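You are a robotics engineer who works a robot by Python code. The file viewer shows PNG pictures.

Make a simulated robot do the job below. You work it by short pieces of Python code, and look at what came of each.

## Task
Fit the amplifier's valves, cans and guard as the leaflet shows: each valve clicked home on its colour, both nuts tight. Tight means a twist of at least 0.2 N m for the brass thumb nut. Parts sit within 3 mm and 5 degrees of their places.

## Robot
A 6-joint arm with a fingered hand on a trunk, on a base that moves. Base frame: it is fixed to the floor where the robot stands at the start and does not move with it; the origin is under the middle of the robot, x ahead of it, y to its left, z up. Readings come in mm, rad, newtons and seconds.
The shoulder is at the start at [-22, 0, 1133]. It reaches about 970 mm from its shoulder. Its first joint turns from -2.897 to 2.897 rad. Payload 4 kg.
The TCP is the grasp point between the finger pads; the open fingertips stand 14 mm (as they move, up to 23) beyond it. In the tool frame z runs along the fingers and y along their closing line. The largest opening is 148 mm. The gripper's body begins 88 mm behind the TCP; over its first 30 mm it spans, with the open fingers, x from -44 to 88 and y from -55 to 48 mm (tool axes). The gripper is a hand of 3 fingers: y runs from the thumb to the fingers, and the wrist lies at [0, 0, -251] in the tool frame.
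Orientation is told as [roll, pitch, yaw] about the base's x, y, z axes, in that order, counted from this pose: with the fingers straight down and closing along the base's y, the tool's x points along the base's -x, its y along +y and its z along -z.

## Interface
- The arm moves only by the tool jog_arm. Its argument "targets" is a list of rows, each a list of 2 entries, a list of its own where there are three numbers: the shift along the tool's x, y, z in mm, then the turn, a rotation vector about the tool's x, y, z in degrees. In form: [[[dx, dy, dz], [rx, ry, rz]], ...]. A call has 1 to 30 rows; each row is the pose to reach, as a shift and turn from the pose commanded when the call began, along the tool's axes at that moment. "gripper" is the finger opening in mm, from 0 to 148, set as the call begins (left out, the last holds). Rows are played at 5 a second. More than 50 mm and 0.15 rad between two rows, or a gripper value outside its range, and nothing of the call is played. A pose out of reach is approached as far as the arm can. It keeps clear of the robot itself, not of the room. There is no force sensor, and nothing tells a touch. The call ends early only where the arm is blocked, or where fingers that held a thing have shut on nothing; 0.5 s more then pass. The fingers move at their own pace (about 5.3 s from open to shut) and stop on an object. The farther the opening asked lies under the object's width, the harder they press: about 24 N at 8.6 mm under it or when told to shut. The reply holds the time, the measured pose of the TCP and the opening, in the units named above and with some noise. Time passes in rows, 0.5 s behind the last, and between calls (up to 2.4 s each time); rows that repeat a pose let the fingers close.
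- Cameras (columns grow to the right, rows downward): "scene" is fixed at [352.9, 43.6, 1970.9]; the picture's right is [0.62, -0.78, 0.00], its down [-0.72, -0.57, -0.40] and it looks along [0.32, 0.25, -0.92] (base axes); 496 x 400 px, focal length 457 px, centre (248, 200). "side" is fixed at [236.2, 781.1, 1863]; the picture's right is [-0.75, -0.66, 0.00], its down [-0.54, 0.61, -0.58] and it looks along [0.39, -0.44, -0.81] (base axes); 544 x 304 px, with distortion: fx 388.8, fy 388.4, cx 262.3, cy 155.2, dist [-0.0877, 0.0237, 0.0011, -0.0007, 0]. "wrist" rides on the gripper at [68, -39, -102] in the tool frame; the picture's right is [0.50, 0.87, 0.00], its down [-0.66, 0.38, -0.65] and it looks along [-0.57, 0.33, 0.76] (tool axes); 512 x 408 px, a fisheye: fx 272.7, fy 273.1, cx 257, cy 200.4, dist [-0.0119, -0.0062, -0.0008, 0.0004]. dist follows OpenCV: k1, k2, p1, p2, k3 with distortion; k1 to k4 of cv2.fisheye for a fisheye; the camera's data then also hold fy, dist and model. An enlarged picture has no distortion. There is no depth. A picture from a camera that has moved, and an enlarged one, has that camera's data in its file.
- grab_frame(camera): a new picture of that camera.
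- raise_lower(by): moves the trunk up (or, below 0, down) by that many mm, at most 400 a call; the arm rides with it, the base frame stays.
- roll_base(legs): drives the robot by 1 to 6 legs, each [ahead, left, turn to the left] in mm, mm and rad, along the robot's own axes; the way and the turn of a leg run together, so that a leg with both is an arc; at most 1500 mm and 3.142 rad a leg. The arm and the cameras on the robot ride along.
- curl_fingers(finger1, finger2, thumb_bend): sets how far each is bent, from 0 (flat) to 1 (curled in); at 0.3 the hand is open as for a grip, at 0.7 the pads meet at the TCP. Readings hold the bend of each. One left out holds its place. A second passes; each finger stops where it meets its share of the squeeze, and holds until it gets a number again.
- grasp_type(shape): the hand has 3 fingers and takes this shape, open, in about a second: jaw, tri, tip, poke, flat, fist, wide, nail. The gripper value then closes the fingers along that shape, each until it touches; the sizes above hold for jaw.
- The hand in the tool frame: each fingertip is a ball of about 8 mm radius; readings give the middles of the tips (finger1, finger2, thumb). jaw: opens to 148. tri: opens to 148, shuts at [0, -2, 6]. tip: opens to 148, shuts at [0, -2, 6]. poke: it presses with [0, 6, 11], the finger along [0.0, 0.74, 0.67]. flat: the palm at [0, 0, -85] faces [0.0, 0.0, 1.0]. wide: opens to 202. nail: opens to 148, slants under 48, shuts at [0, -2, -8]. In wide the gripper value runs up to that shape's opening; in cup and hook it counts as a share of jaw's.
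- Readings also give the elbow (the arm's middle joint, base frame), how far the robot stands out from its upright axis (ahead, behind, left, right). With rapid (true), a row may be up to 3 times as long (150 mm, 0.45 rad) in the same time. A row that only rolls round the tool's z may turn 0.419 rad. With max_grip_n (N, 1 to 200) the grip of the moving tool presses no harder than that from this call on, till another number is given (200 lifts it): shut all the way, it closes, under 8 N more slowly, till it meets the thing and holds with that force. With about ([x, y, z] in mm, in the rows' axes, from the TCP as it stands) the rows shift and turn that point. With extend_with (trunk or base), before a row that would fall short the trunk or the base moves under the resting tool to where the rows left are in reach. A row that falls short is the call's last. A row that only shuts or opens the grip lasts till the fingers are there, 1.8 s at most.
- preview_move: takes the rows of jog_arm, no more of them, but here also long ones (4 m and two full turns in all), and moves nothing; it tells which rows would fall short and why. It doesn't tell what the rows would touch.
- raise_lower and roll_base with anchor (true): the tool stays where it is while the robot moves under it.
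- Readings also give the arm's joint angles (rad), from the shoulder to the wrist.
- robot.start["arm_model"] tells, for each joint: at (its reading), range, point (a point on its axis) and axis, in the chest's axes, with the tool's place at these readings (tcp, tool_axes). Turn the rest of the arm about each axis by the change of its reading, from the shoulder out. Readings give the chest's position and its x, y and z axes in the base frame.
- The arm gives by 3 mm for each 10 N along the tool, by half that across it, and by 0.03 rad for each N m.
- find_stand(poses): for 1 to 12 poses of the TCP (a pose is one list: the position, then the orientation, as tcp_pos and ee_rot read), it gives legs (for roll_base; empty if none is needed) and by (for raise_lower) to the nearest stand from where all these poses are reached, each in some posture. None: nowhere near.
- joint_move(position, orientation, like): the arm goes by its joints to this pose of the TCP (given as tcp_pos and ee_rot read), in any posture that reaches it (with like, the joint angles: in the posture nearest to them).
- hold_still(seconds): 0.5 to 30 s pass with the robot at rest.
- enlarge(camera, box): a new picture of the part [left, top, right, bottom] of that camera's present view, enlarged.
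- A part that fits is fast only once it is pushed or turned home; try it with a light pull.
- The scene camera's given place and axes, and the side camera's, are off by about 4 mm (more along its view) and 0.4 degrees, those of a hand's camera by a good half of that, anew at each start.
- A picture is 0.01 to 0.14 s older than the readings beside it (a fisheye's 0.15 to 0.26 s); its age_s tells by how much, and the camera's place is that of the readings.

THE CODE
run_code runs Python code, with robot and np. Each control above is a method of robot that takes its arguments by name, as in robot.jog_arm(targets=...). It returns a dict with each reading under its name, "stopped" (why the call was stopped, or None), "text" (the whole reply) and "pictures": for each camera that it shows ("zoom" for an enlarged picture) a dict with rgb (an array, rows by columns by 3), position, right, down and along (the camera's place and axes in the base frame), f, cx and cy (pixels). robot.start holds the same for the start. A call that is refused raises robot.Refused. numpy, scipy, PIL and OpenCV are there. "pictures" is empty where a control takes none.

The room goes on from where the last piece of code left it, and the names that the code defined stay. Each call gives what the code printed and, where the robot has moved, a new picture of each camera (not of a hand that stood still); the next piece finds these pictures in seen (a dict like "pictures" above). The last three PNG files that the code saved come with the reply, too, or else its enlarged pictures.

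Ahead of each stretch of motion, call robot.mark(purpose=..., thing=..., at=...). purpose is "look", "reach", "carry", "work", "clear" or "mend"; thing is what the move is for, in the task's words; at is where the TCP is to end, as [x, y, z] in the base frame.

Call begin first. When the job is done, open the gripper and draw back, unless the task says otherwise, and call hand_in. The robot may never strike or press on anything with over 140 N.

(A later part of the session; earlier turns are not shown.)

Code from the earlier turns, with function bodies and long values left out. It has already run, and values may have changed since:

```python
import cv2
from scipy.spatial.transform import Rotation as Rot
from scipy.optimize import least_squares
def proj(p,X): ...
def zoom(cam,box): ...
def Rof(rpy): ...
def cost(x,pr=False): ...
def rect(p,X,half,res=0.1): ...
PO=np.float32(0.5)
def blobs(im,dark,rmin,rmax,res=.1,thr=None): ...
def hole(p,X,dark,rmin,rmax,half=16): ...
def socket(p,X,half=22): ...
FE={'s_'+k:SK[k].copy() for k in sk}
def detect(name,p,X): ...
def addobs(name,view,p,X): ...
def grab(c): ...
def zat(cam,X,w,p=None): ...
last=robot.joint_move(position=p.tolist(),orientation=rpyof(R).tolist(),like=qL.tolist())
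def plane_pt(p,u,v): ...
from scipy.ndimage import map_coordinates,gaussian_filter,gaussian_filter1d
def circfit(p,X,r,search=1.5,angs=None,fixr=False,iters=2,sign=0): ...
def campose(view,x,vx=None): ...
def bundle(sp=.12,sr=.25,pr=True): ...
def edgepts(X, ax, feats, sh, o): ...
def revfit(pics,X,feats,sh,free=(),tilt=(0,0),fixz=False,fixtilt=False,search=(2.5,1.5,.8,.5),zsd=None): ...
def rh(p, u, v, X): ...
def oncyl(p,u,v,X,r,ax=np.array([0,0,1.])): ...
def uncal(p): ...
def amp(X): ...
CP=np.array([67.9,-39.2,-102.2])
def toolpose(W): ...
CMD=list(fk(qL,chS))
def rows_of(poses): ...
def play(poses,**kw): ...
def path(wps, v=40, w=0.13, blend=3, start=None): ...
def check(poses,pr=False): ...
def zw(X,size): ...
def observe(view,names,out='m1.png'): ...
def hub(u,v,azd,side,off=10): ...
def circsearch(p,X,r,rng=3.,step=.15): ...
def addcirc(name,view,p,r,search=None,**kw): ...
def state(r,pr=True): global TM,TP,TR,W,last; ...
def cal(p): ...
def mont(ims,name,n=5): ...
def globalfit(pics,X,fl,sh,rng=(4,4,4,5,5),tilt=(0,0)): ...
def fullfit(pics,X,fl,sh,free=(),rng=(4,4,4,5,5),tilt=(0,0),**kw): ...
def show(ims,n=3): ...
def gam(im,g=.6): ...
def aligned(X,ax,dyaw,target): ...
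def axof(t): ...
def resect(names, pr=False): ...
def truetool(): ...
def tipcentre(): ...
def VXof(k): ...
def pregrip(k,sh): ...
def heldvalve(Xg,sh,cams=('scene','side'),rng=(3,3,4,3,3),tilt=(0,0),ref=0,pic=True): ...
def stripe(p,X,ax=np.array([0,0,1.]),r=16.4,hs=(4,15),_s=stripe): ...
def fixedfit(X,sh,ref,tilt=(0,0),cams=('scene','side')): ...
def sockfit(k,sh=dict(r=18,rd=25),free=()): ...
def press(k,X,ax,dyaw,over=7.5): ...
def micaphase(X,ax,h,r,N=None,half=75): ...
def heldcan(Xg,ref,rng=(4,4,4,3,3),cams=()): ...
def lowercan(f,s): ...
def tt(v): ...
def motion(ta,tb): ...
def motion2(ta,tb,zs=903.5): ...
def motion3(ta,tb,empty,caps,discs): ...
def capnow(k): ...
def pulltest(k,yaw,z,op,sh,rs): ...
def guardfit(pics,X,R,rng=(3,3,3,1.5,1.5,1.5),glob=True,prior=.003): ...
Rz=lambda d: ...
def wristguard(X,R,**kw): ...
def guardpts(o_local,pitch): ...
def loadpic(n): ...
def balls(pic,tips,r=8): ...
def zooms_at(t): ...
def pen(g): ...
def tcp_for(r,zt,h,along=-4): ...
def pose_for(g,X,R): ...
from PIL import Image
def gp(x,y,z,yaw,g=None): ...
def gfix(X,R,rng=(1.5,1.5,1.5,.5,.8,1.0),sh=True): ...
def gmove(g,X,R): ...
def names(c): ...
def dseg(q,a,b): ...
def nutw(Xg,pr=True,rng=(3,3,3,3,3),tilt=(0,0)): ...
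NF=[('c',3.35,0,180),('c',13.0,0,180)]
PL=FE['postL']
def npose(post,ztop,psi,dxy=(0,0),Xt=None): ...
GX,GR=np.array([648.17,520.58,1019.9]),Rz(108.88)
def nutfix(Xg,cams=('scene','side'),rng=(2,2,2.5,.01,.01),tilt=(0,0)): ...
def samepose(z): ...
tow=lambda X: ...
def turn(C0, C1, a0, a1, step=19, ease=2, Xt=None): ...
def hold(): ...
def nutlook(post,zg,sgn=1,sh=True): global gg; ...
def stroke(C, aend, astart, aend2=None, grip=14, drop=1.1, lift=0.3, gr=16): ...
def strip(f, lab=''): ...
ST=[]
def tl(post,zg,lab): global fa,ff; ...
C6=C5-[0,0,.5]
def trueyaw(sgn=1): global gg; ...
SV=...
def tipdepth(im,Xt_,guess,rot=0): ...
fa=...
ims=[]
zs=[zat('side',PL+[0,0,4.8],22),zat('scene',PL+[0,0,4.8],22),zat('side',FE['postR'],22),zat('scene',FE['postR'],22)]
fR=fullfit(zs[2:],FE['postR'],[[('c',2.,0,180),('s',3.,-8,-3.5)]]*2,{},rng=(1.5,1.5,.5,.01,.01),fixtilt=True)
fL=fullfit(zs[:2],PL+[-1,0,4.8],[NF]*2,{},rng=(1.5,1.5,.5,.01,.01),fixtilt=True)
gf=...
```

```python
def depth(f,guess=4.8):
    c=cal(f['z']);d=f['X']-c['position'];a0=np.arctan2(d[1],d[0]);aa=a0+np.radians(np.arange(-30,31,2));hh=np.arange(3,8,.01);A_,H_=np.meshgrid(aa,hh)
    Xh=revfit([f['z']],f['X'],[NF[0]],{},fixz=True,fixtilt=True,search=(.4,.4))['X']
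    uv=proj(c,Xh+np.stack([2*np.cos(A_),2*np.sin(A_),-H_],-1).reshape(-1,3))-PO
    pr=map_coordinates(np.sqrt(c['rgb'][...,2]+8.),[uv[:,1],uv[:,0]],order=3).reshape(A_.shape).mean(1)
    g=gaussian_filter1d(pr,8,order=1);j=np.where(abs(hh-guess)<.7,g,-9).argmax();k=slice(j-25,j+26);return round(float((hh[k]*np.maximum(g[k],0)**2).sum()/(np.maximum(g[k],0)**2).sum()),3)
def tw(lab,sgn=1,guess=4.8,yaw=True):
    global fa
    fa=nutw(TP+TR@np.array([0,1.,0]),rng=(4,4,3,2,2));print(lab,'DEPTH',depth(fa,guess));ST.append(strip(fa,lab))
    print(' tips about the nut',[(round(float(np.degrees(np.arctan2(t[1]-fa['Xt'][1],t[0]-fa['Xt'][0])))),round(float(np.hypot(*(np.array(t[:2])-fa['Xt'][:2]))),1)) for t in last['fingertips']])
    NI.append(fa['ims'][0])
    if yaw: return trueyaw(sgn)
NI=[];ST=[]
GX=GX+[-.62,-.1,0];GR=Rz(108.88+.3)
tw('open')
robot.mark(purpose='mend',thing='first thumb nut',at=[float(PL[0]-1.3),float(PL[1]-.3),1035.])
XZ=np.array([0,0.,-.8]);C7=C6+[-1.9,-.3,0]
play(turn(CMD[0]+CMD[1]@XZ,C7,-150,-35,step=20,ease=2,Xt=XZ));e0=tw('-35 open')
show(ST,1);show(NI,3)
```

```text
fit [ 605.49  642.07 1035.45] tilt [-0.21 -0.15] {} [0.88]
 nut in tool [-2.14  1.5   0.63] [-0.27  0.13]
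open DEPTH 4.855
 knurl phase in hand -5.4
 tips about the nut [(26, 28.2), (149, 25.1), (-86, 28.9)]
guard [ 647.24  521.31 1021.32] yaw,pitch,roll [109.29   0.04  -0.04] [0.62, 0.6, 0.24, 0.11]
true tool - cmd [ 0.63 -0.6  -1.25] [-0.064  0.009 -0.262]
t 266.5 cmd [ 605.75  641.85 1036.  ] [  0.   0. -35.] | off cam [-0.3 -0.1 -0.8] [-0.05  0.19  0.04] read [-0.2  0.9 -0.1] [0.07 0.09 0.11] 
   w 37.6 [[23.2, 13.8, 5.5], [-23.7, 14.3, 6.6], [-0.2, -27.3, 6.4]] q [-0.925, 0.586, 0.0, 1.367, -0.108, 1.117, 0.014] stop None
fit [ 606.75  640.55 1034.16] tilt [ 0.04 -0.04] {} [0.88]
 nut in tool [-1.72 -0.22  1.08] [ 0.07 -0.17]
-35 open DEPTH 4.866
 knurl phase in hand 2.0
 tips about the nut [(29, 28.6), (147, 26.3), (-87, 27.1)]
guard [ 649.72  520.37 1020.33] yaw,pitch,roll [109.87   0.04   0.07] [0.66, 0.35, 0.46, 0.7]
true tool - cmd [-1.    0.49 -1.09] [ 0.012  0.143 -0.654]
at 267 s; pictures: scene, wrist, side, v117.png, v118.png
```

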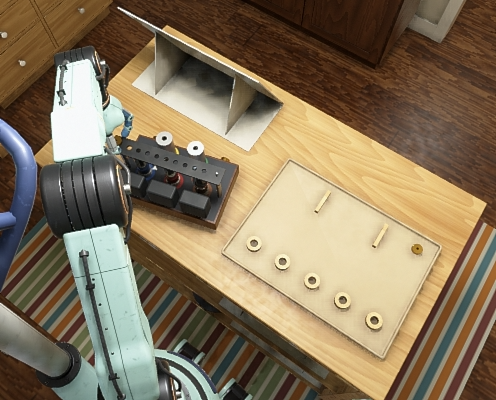

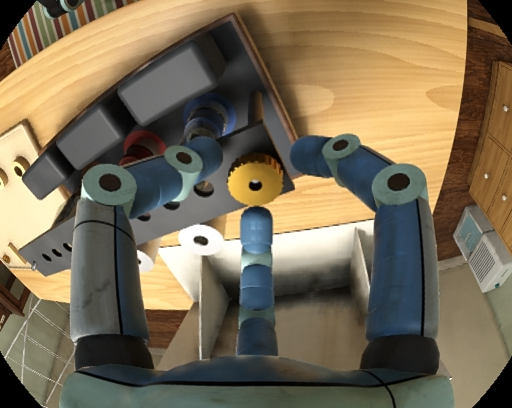

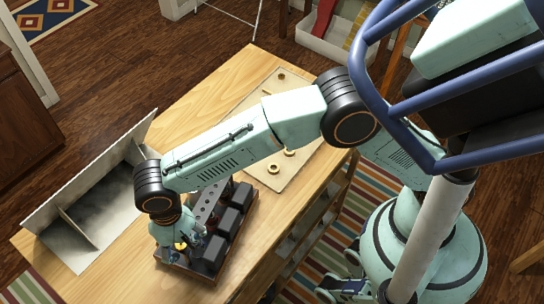

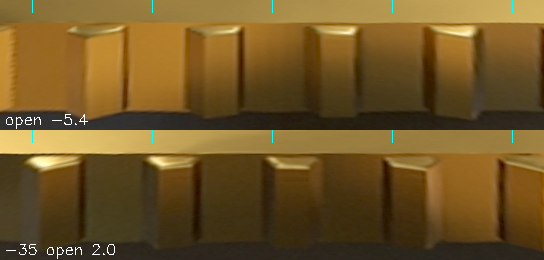

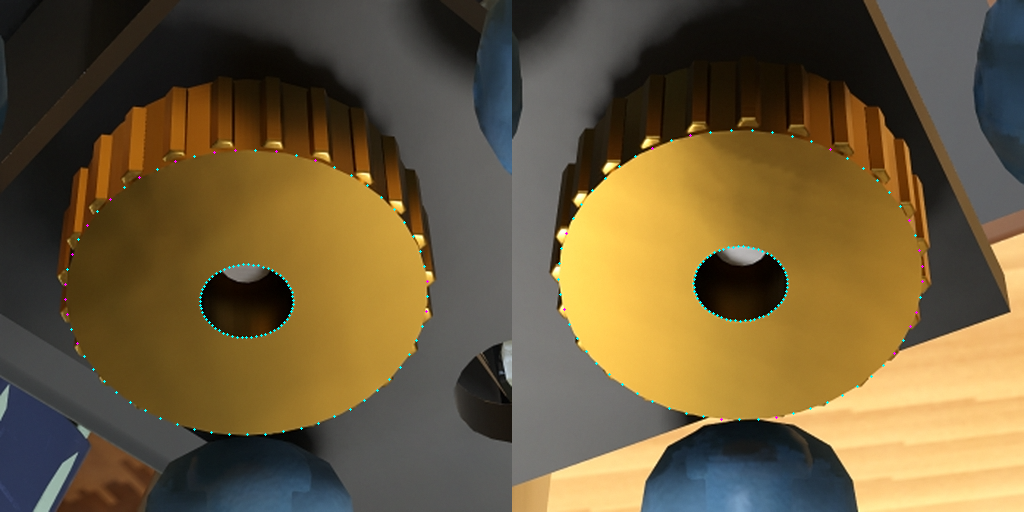

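```python
C7=C7+CMD[1]@np.array([-1.4,-.3,.4])
Pc=(C7-CMD[1]@XZ,CMD[1].copy())
play([Pc],gripper=33)
play(hold(),gripper=12,max_grip_n=24);tw('-35 shut',yaw=False)
play(turn(C7,C7,-35,-75,step=8,ease=1,Xt=XZ));tw('-75')
show(ST,1);show(NI[-2:],3)
```

```text
t 267.2 cmd [ 606.73  640.8  1035.6 ] [  0.   0. -35.] | off cam [-0.6 -1.9  2.2] [0.   0.12 0.04] read [-1.3 -0.6  0.5] [0.11 0.06 0.11] 
   w 33.7 [[17.5, 9.9, 4.6], [-17.5, 10.2, 3.6], [-0.3, -20.9, 3.4]] q [-0.923, 0.583, 0.0, 1.37, -0.108, 1.115, 0.012] stop None
t 268.4 cmd [ 606.73  640.8  1035.6 ] [  0.   0. -35.] | off cam [-0.3 -1.3 -0.3] [ 0.06  0.22 -0.  ] read [ 0.4 -0.9 -1. ] [0.11 0.06 0.11] 
   w 26.7 [[17.1, 7.7, 4.0], [-14.9, 9.9, 3.9], [-0.2, -17.5, 4.1]] q [-0.923, 0.585, 0.0, 1.37, -0.108, 1.114, 0.01] stop None
fit [ 606.4   639.94 1034.82] tilt [ 0.32 -0.02] {} [0.78]
 nut in tool [0.28 0.39 0.47] [-0.06  0.09]
-35 shut DEPTH 4.722
 knurl phase in hand 2.3
 tips about the nut [(23, 18.3), (148, 17.9), (-92, 17.9)]
t 270.1 cmd [ 606.73  640.8  1035.6 ] [  0.   0. -75.] | off cam [-1.7  1.8  0.6] [0.37 0.08 0.18] read [-0.8  1.9 -0.4] [ 0.25 -0.05  0.23] 
   w 26.7 [[15.0, 3.6, 3.1], [-11.9, 13.9, 2.7], [-0.2, -17.5, 4.1]] q [-0.925, 0.583, 0.0, 1.374, -0.106, 1.107, 0.707] stop None
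fit [ 605.98  640.45 1036.14] tilt [ 0.04 -0.29] {} [0.77]
 nut in tool [-2.32  0.33  0.01] [ 0.09 -0.02]
-75 DEPTH 4.731
 knurl phase in hand -6.7
 tips about the nut [(11, 17.6), (125, 16.6), (-83, 18.0)]
guard [ 647.51  519.66 1021.86] yaw,pitch,roll [109.1   -0.08  -0.34] [0.47, 0.81, 0.71, 0.76]
true tool - cmd [-1.73  2.6  -1.59] [0.184 0.378 0.258]
at 270 s; pictures: scene, wrist, side, v119.png, v120.png
```

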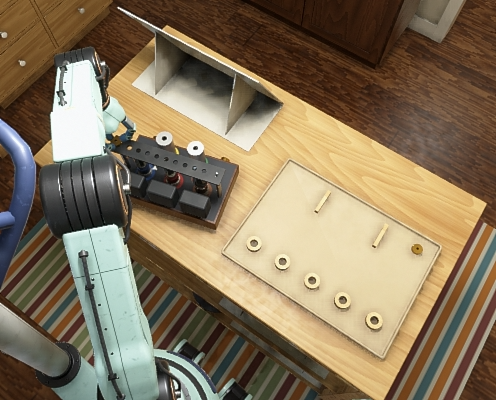

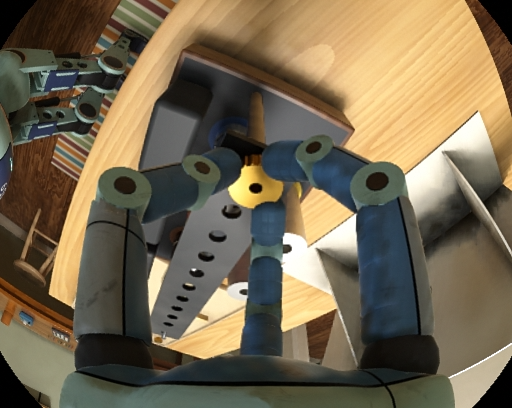

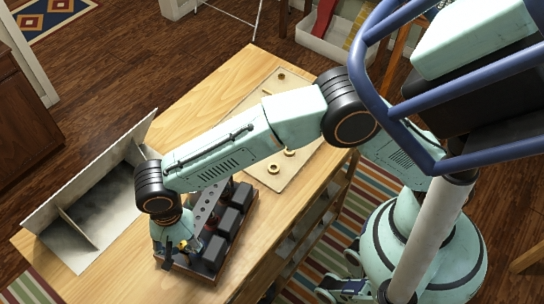

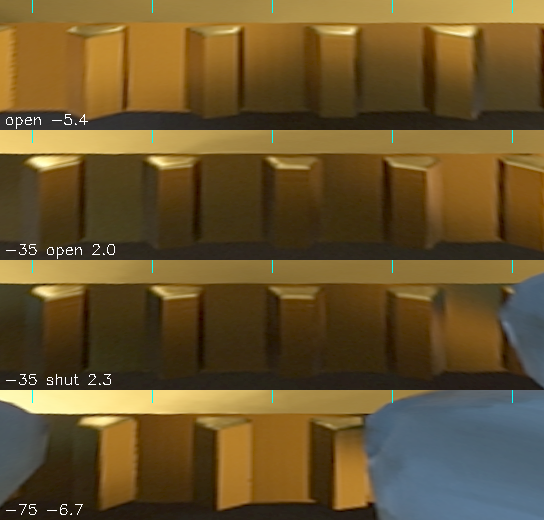

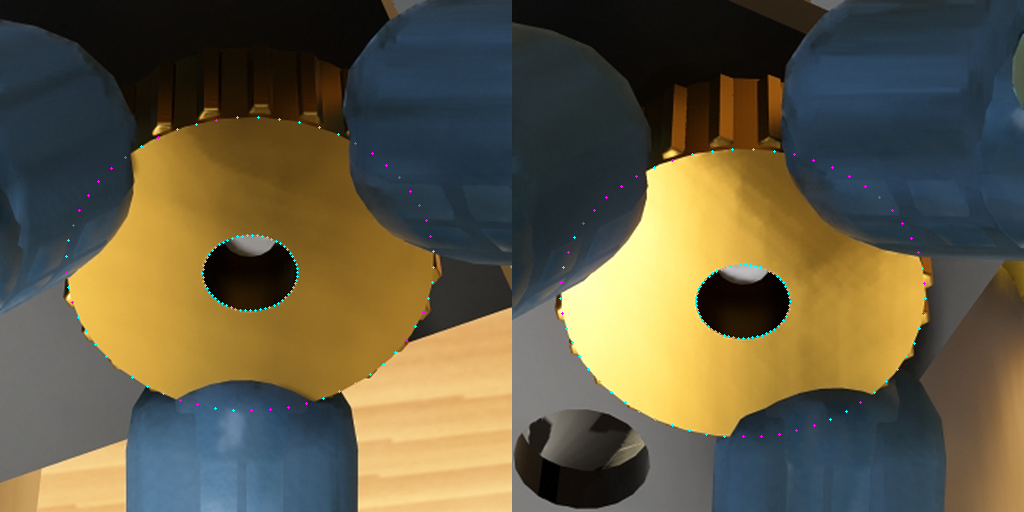

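```python
ea=np.mean([trueyaw() for i in range(2)],0);ra=np.array(last['ee_rot']);qa=np.array(last['joint angles'])
robot.mark(purpose='clear',thing='first thumb nut',at=[float(PL[0]),float(PL[1]),1075.])
play(hold(),gripper=38);tw('open',yaw=False)
eb=np.mean([trueyaw() for i in range(2)],0)
print('spring-back',(ea-eb).round(3),'N m',np.radians(ea[2]-eb[2])/.03,np.degrees(ra-last['ee_rot']).round(2),qa-last['joint angles'])
show(ST,1);show(NI[-2:],3)
```

```text
guard [ 647.51  519.66 1021.86] yaw,pitch,roll [109.1   -0.08  -0.36] [0.47, 0.81, 0.7, 0.76]
true tool - cmd [-1.73  2.61 -1.58] [0.179 0.404 0.26 ]
guard [ 647.51  519.66 1021.87] yaw,pitch,roll [109.1   -0.08  -0.36] [0.46, 0.81, 0.71, 0.76]
true tool - cmd [-1.72  2.6  -1.59] [0.179 0.394 0.257]
t 271.2 cmd [ 606.73  640.8  1035.6 ] [  0.   0. -75.] | off cam [-1.8 -0.9  1. ] [0.36 0.03 0.13] read [ 0.9 -0.9  0.4] [ 0.25 -0.05  0.23] 
   w 35.2 [[21.1, 5.7, 3.8], [-15.9, 16.3, 3.7], [-0.2, -22.1, 4.1]] q [-0.922, 0.581, 0.0, 1.375, -0.106, 1.108, 0.707] stop None
fit [ 604.42  640.27 1035.4 ] tilt [ 0.04 -0.14] {} [0.94]
 nut in tool [ 0.46 -0.38  1.23] [0.21 0.06]
open DEPTH 4.72
 knurl phase in hand 6.8
 tips about the nut [(16, 21.5), (134, 23.4), (-92, 21.7)]
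guard [ 646.41  519.78 1021.48] yaw,pitch,roll [109.37  -0.03  -0.19] [0.49, 0.83, 0.8, 0.72]
true tool - cmd [-0.24 -0.02 -0.61] [ 0.271  0.199 -0.057]
guard [ 646.42  519.78 1021.47] yaw,pitch,roll [109.37  -0.02  -0.18] [0.48, 0.83, 0.79, 0.7]
true tool - cmd [-0.25 -0.02 -0.6 ] [ 0.275  0.193 -0.055]
spring-back [-0.094  0.203  0.315] N m 0.18314564134584438 [0. 0. 0.] [-0.003  0.002  0.    -0.001  0.    -0.001  0.   ]
at 271 s; pictures: scene, wrist, side, v121.png, v122.png
```

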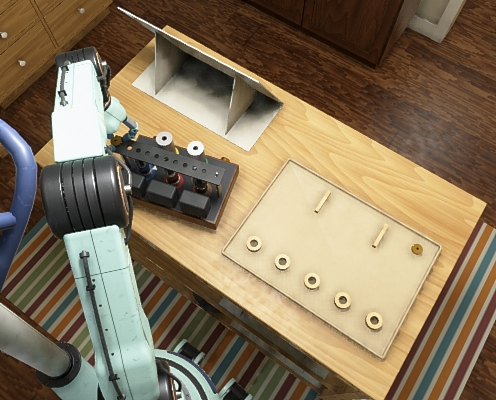

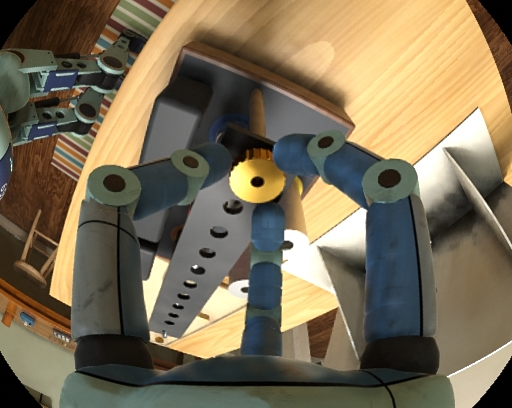

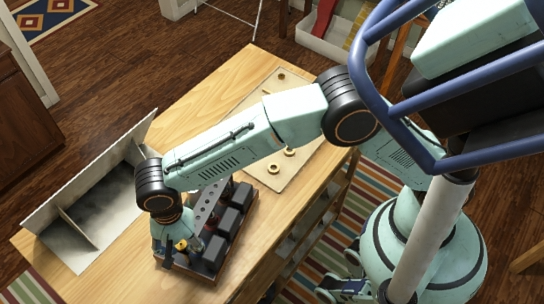

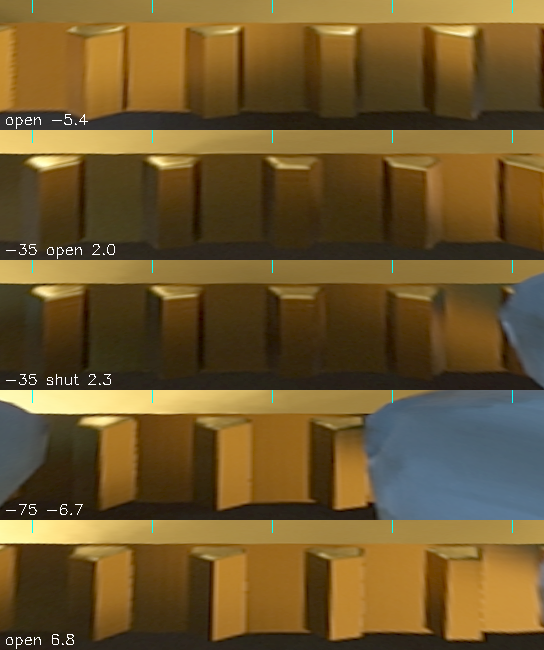

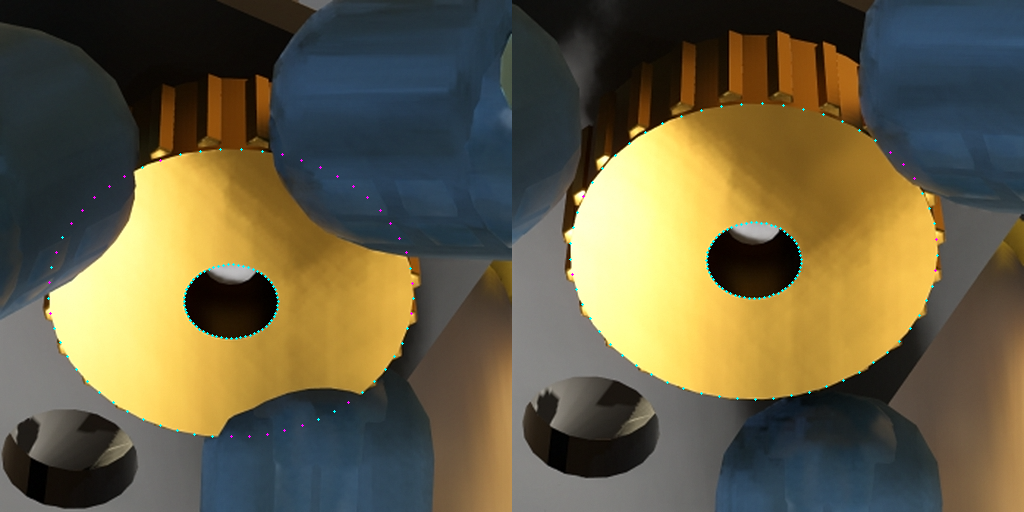

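```python
print(last['text'])
r=robot.grab_frame(camera='wrist');print(r['text']);print({k:v for k,v in r.items() if k not in('pictures','text')})
Xn=TP+TR@fa['Xt']
zs=[zw(Xn-[0,0,6],64),zat('scene',PL+[-1.3,-.3,0],36),zat('side',PL+[-1.3,-.3,0],40)]
for i in range(2):
    fa=nutw(TP+TR@fa['Xt']+np.random.randn(3)*.5);print(depth(fa))
show([gam(z['rgb'],.55) for z in zs],3)
```

```text
time: 271.2
tcp_pos: [607.6, 639.9, 1036.0]
ee_rot: [0.002, 0.004, -1.305]
width: 35.2
shape: jaw
bend: [0.64, 0.63, 0.61]
fingertips: [[21.1, 5.7, 3.8], [-15.9, 16.3, 3.7], [-0.2, -22.1, 4.1]]
joint angles: [-0.922, 0.581, 0.0, 1.375, -0.106, 1.108, 0.707]
elbow: [420.7, 372.0, 1407.5]
joints allow a turn about the tool's z of: [2.269, -3.665]
trunk travel left (down, up): [-282.0, 35.0]
robot x, y, heading: [264.4, 180.2, 0.01]
stands out: [401.0, 272.0, 538.0, 260.0]
chest position: [212.4, 181.3, 1137.1]
chest axes: [[0.9923, 0.0045, -0.1241], [-0.0045, 1.0, 0.0], [0.1241, 0.0006, 0.9923]]
taken
{'stopped': None, 'taken': ''}
fit [ 604.37  640.39 1035.62] tilt [-0.02 -0.11] {} [0.94]
 nut in tool [ 0.58 -0.4   1.01] [0.25 0.01]
4.722
fit [ 604.35  640.36 1035.58] tilt [ 0.05 -0.18] {} [0.94]
 nut in tool [ 0.56 -0.42  1.05] [0.17 0.06]
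4.72
at 271 s; pictures: v123.png
```

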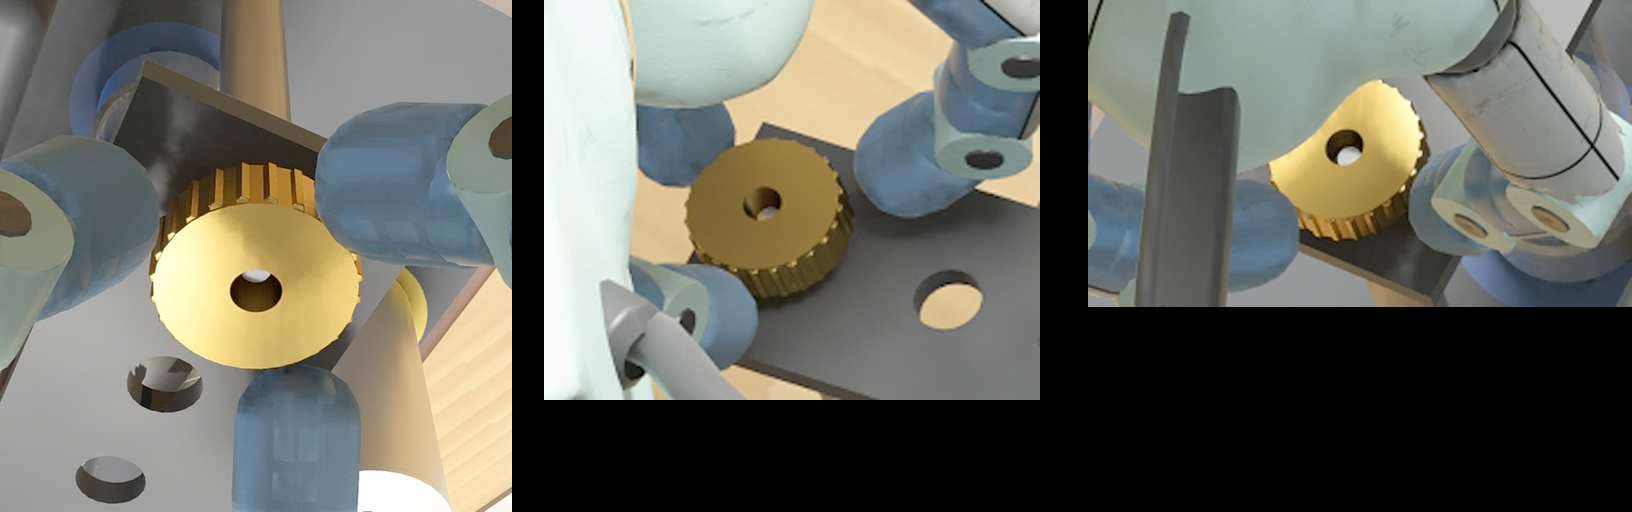

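```python
robot.mark(purpose='mend',thing='first thumb nut',at=[float(PL[0]-1.3),float(PL[1]-.3),1035.])
def lag(psi,base=-1.522):
    q=last['joint angles'];ro=lambda R_:Rot.from_matrix(R_@CMD[1].T).as_rotvec()[2]
    v=np.array([base-(q[0]+q[6]+np.radians(psi)),ro(TR),ro(Rof(last['ee_rot']))]);print(' TORQUE by joints, cam, reading',(v/.03).round(2));return v.mean()/.03
XH=np.array([0,1.,-.8])
C8=C7+CMD[1]@np.array([.5,-.4,-.3])
play([(C8-CMD[1]@XH,CMD[1].copy())]*2,gripper=46);ST=ST[-1:];e0=tw('-75 wide');lag(-75)
show(ST,1);show(NI[-1:],3)
```

```text
t 272.1 cmd [ 605.24  640.92 1035.9 ] [  0.   0. -75.] | off cam [-1.3 -0.9  1.2] [0.31 0.02 0.04] read [-0.6 -1.1 -0.2] [ 0.25 -0.05  0.23] 
   w 44.6 [[26.4, 15.2, 5.2], [-25.9, 15.5, 5.9], [-0.4, -30.1, 6.4]] q [-0.925, 0.578, 0.0, 1.379, -0.108, 1.107, 0.709] stop None
fit [ 604.93  640.14 1036.05] tilt [0.08 0.02] {} [0.95]
 nut in tool [-0.18  0.97  1.03] [0.31 0.15]
-75 wide DEPTH 4.874
 knurl phase in hand 6.8
 tips about the nut [(28, 30.1), (151, 29.5), (-90, 31.1)]
guard [ 646.63  519.58 1022.17] yaw,pitch,roll [109.24  -0.01  -0.03] [0.58, 0.81, 0.81, 0.76]
true tool - cmd [-0.25  0.08 -1.11] [ 0.293  0.041 -0.016]
 TORQUE by joints, cam, reading [0.1  0.02 0.13]
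at 272 s; pictures: scene, wrist, side, v124.png, v125.png
```

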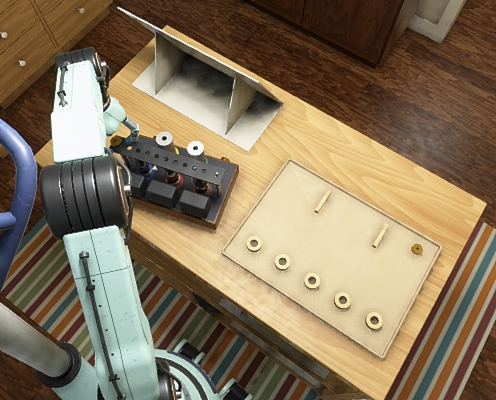

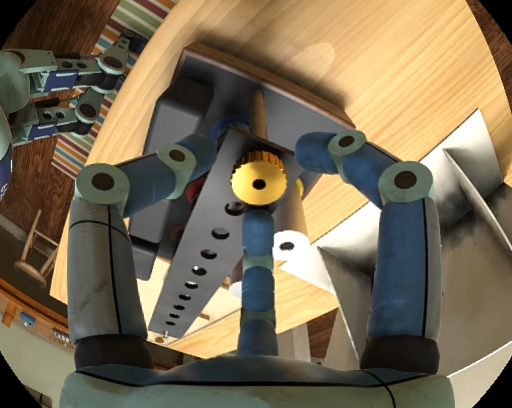

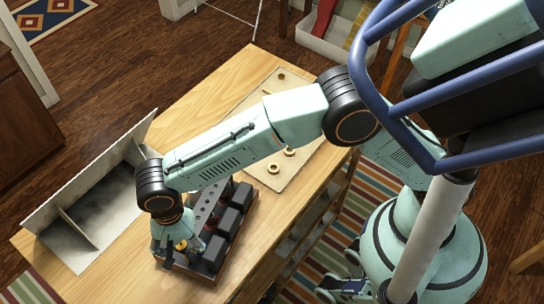

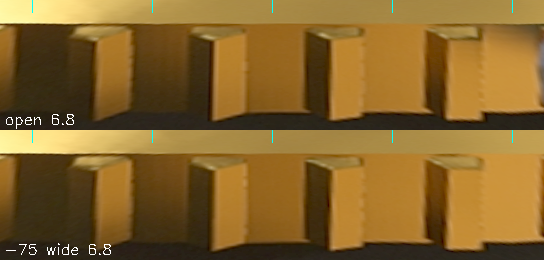

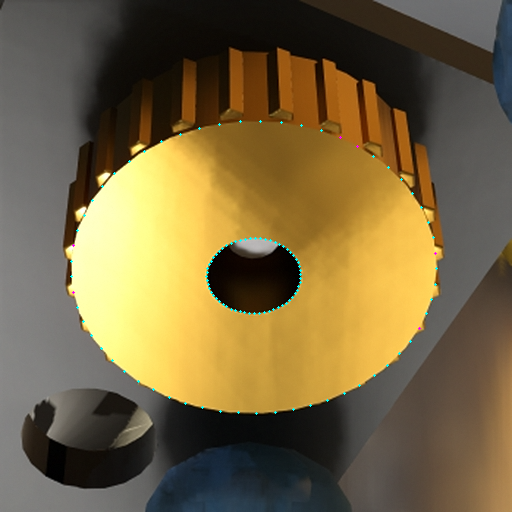

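```python
play(hold(),gripper=14,max_grip_n=24);e1=tw('-75 shut');lag(-75)
psi=-75;Cc=C8.copy()
for d_ in(12,7):
    Cn=Cc-[0,0,.15];play(turn(Cc,Cn,psi,psi-d_,step=4,ease=.8,Xt=XH));psi-=d_;Cc=Cn
    e=tw(str(psi));t_=lag(psi);print(' TORQUE by guard %.2f'%(np.radians(e[2]-e0[2])/.03))
    if np.radians(e[2]-e0[2])/.03>.3: break
show(ST,1);show(NI[-3:],3)
```

```text
t 273.8 cmd [ 605.24  640.92 1035.9 ] [  0.   0. -75.] | off cam [ 0.8 -1.  -0.6] [0.31 0.04 0.11] read [ 0.8  0.3 -0.7] [0.11 0.03 0.11] 
   w 23.9 [[15.1, 10.0, 4.5], [-16.0, 8.9, 5.3], [-0.1, -15.8, 3.9]] q [-0.925, 0.581, 0.0, 1.379, -0.108, 1.107, 0.71] stop None
fit [ 607.13  639.42 1035.01] tilt [-0.02  0.01] {} [0.8]
 nut in tool [-0.76  0.89  0.25] [0.33 0.02]
-75 shut DEPTH 4.741
 knurl phase in hand 6.6
 tips about the nut [(30, 18.3), (152, 17.2), (-88, 16.7)]
guard [ 649.11  519.05 1021.2 ] yaw,pitch,roll [109.41  -0.03  -0.22] [0.46, 0.77, 0.77, 0.73]
true tool - cmd [-0.19  0.63 -2.01] [ 0.206  0.239 -0.121]
 TORQUE by joints, cam, reading [0.07 0.07 0.07]
t 275.5 cmd [ 605.21  641.13 1035.75] [  0.   0. -87.] | off cam [0.2 0.5 0.5] [0.17 0.06 0.16] read [ 0.9 -0.4 -0.1] [0.11 0.18 0.14] 
   w 22.9 [[16.8, 7.0, 5.0], [-13.8, 11.1, 5.3], [0.2, -15.7, 4.4]] q [-0.923, 0.581, 0.0, 1.377, -0.108, 1.11, 0.916] stop None
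fit [ 606.15  641.67 1035.57] tilt [-0.09  0.02] {} [0.78]
 nut in tool [-0.04  0.77  0.69] [ 0.2  -0.14]
-87 DEPTH 4.737
 knurl phase in hand -5.8
 tips about the nut [(20, 18.0), (143, 17.2), (-89, 16.5)]
guard [ 647.99  521.24 1021.82] yaw,pitch,roll [109.3  -0.    0. ] [0.45, 0.79, 0.85, 0.88]
true tool - cmd [-0.01 -0.12 -1.41] [0.172 0.051 0.032]
 TORQUE by joints, cam, reading [0.11 0.09 0.08]
 TORQUE by guard 0.03
t 276.6 cmd [ 605.21  641.25 1035.6 ] [  0.   0. -94.] | off cam [ 1.  -0.2 -0.1] [0.08 0.26 0.25] read [-0.  -0.6 -1.5] [0.07 0.22 0.26] 
   w 22.9 [[16.8, 7.0, 5.0], [-12.9, 12.0, 5.0], [0.2, -15.7, 4.4]] q [-0.925, 0.583, 0.0, 1.374, -0.106, 1.115, 1.037] stop None
fit [ 607.23  640.9  1034.62] tilt [-0.05 -0.02] {} [0.81]
 nut in tool [-0.06  1.04  0.92] [ 0.04 -0.32]
-94 DEPTH 4.72
 knurl phase in hand 3.1
 tips about the nut [(19, 17.9), (140, 16.9), (-89, 16.7)]
guard [ 649.02  520.59 1020.91] yaw,pitch,roll [109.27  -0.06   0.46] [0.39, 0.59, 0.63, 0.64]
true tool - cmd [-0.41 -0.29 -1.21] [ 0.177 -0.189  0.152]
 TORQUE by joints, cam, reading [0.22 0.14 0.15]
 TORQUE by guard 0.10
at 277 s; pictures: scene, wrist, side, v126.png, v127.png
```

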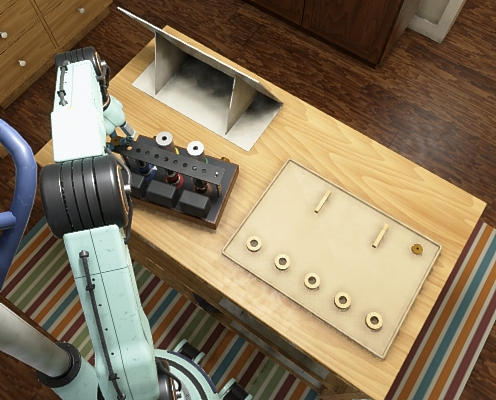

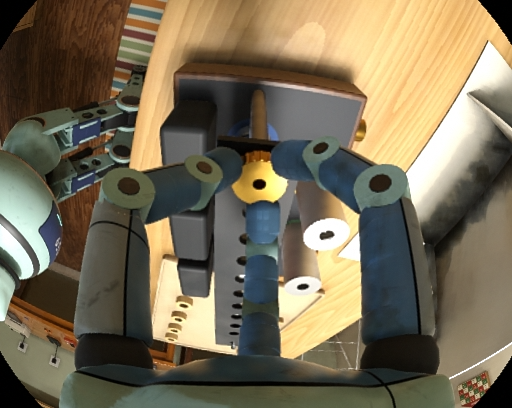

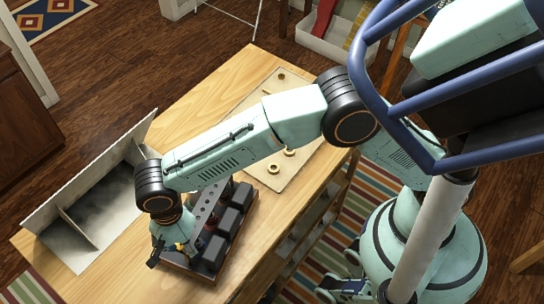

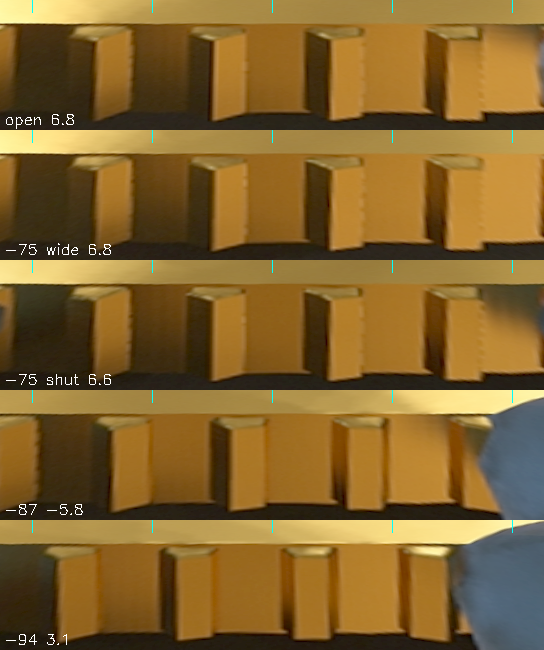

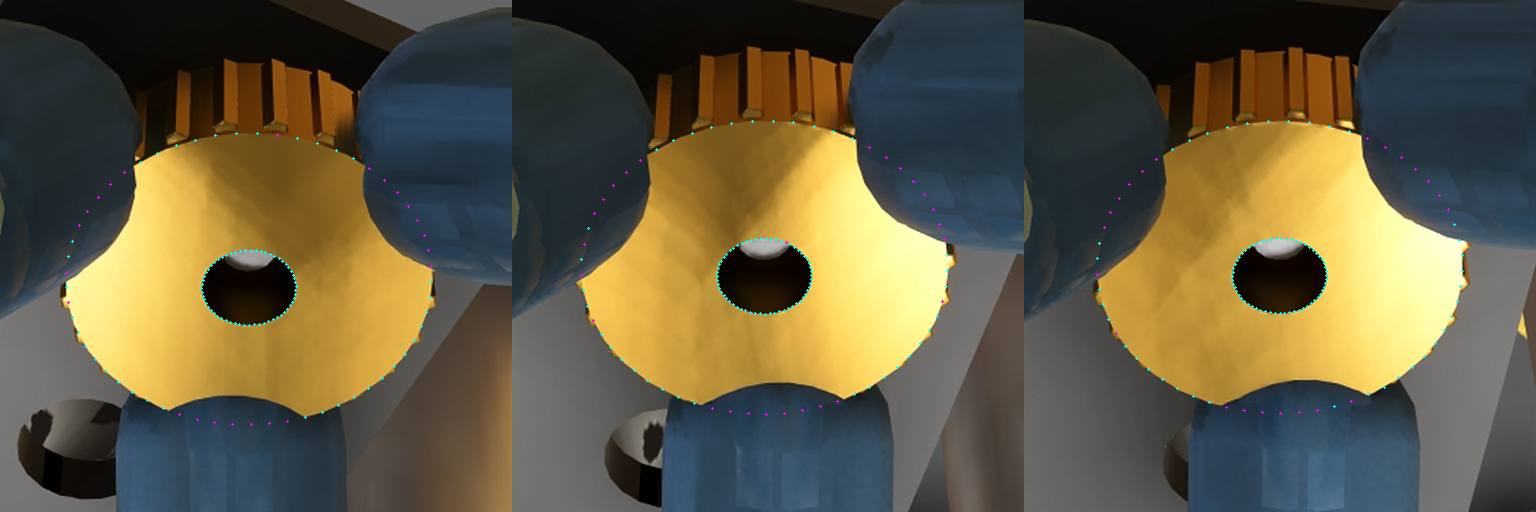

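```python
for d_ in(8,7,7):
    Cn=Cc-[0,0,.15];play(turn(Cc,Cn,psi,psi-d_,step=4,ease=.8,Xt=XH));psi-=d_;Cc=Cn
    e=tw(str(psi));t_=lag(psi);tg=np.radians(e[2]-e0[2])/.03;print(' TORQUE by guard %.2f'%tg)
    if (tg+t_-.06)/2>.26 or min(t[2] for t in last['fingertips'])-fa['Xt'][2]<2.6 or np.hypot(*(fa['Xt'][:2]-[0,1]))>2.3: break
show(ST[-5:],1);show(NI[-3:],3)
```

```text
t 277.7 cmd [ 605.23  641.39 1035.45] [   0.    0. -102.] | off cam [0.7 3.  0.5] [-0.06 -0.    0.32] read [-0.   1.3  0. ] [-0.18 -0.02  0.36] 
   w 22.5 [[15.2, 6.4, 5.5], [-15.6, 11.9, 6.0], [0.2, -15.7, 4.4]] q [-0.927, 0.586, 0.0, 1.365, -0.112, 1.119, 1.18] stop None
fit [ 606.18  641.85 1034.94] tilt [-0.16 -0.09] {} [0.77]
 nut in tool [-2.42  0.73  1.04] [-0.18 -0.13]
-102 DEPTH 4.693
 knurl phase in hand -4.7
 tips about the nut [(18, 18.5), (140, 17.3), (-81, 16.6)]
guard [ 646.69  523.96 1021.32] yaw,pitch,roll [109.09  -0.1    0.09] [0.31, 0.34, 0.29, 0.29]
true tool - cmd [ 1.35 -0.55 -1.12] [-0.119 -0.118  0.413]
 TORQUE by joints, cam, reading [0.17 0.19 0.21]
 TORQUE by guard 0.25
at 278 s; pictures: scene, wrist, side, v128.png, v129.png
```

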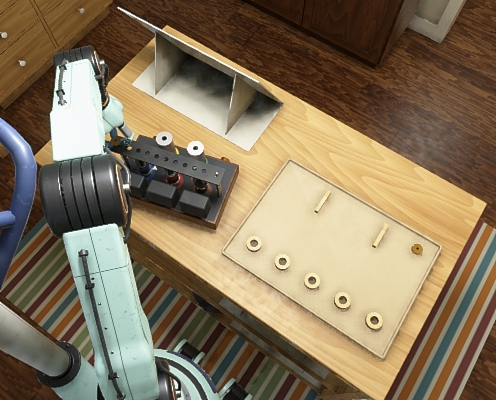

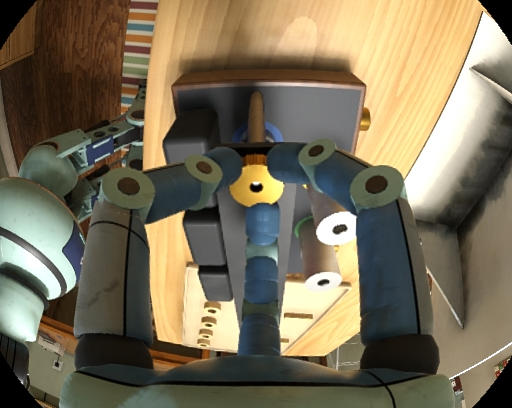

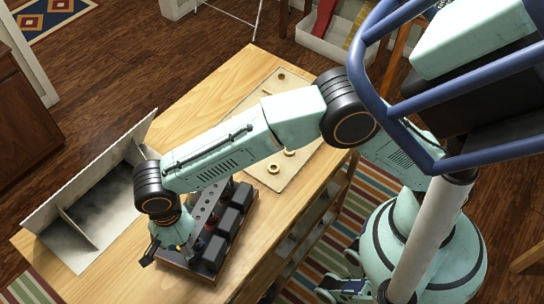

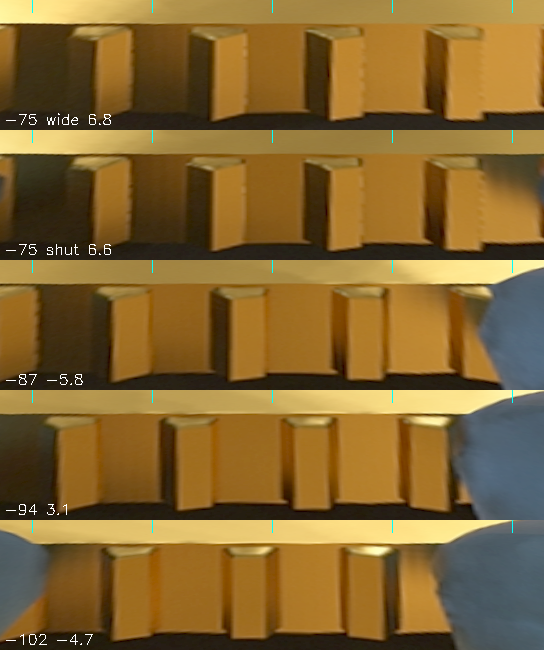

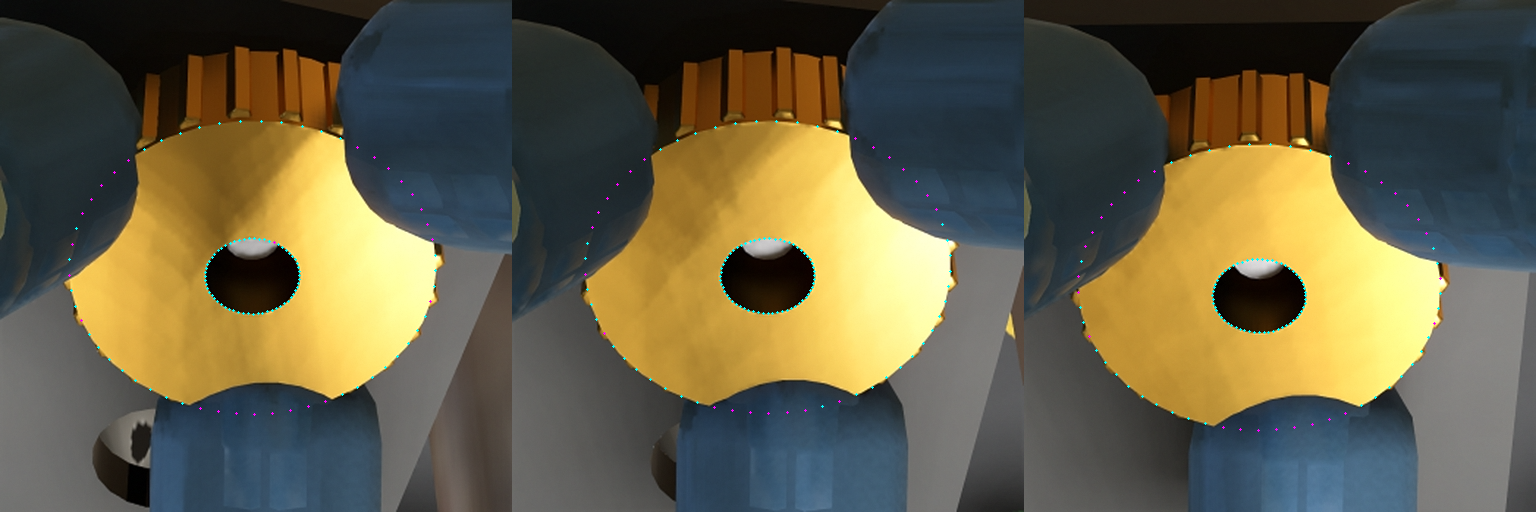

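```python
Cn=Cc-[0,0,.6];play(turn(Cc,Cn,psi,psi-22.5,step=15,ease=.4,Xt=XH));psi-=22.5;Cc=Cn
e=tw(str(psi));t_=lag(psi);print(' TORQUE by guard %.2f'%(np.radians(e[2]-e0[2])/.03))
BX=[[60,10,200,130],[310,10,450,130],[190,0,330,110],[400,150,510,290],[0,150,100,290],[150,200,250,340],[280,200,360,340]]
before=[zoom('wrist',b) for b in BX];fb=fa
robot.mark(purpose='clear',thing='first thumb nut',at=[float(PL[0]),float(PL[1]),1075.])
play(hold(),gripper=42);e2=tw('open');lag(psi)
after=[zoom('wrist',b) for b in BX]
print('spring-back',(e-e2).round(3),'N m %.2f'%(np.radians(e[2]-e2[2])/.03))
show(ST[-5:],1);show(NI[-2:],3);show([b['rgb'] for b in before],4)
```

```text
t 278.6 cmd [ 605.39  641.75 1034.85] [   0.     0.  -124.5] | off cam [-4.4  0.7  3.3] [ 0.19 -0.07  0.34] read [-4.6  1.5  1.7] [0.08 0.01 0.28] 
   w 19.7 [[-10.0, 6.0, -8.5], [-9.0, -9.6, -2.8], [0.1, -12.8, 2.6]] q [-0.93, 0.579, 0.0, 1.377, -0.108, 1.112, 1.576] stop None
fit [ 605.79  641.99 1035.48] tilt [ 0.01 -0.32] {} [0.69]
 nut in tool [2.29 4.19 2.67] [-0.07  0.14]
-124.5 DEPTH 4.715
 knurl phase in hand 6.3
 tips about the nut [(172, 12.4), (-129, 17.8), (-97, 17.1)]
guard [ 646.15  520.67 1021.61] yaw,pitch,roll [108.57   0.1    0.1 ] [0.48, 0.56, 0.7, 0.67]
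true tool - cmd [-4.26 -0.02  1.79] [ 0.318 -0.127  0.947]
 TORQUE by joints, cam, reading [0.16 0.2  0.16]
 TORQUE by guard 0.56
t 280.5 cmd [ 605.39  641.75 1034.85] [   0.     0.  -124.5] | off cam [-0.1 -0.8 -0.4] [0.12 0.05 0.12] read [-0.3 -1.6  0.1] [0.05 0.17 0.17] 
   w 41.4 [[26.1, 14.7, 6.2], [-25.5, 13.6, 5.6], [0.0, -29.1, 5.4]] q [-0.925, 0.585, 0.0, 1.374, -0.108, 1.112, 1.574] stop None
fit [ 606.21  640.84 1033.11] tilt [0.03 0.  ] {} [0.93]
 nut in tool [0.42 0.79 1.33] [ 0.08 -0.09]
open DEPTH 4.867
 knurl phase in hand 5.5
 tips about the nut [(28, 29.2), (154, 28.9), (-91, 29.9)]
guard [ 648.17  520.27 1019.18] yaw,pitch,roll [109.33   0.03   0.21] [0.56, 0.76, 0.78, 0.76]
true tool - cmd [-0.42 -0.52  0.37] [ 0.21  -0.134 -0.025]
 TORQUE by joints, cam, reading [0.06 0.07 0.1 ]
spring-back [0.108 0.007 0.972] N m 0.57
at 280 s; pictures: scene, wrist, side, v130.png, v131.png, v132.png
```

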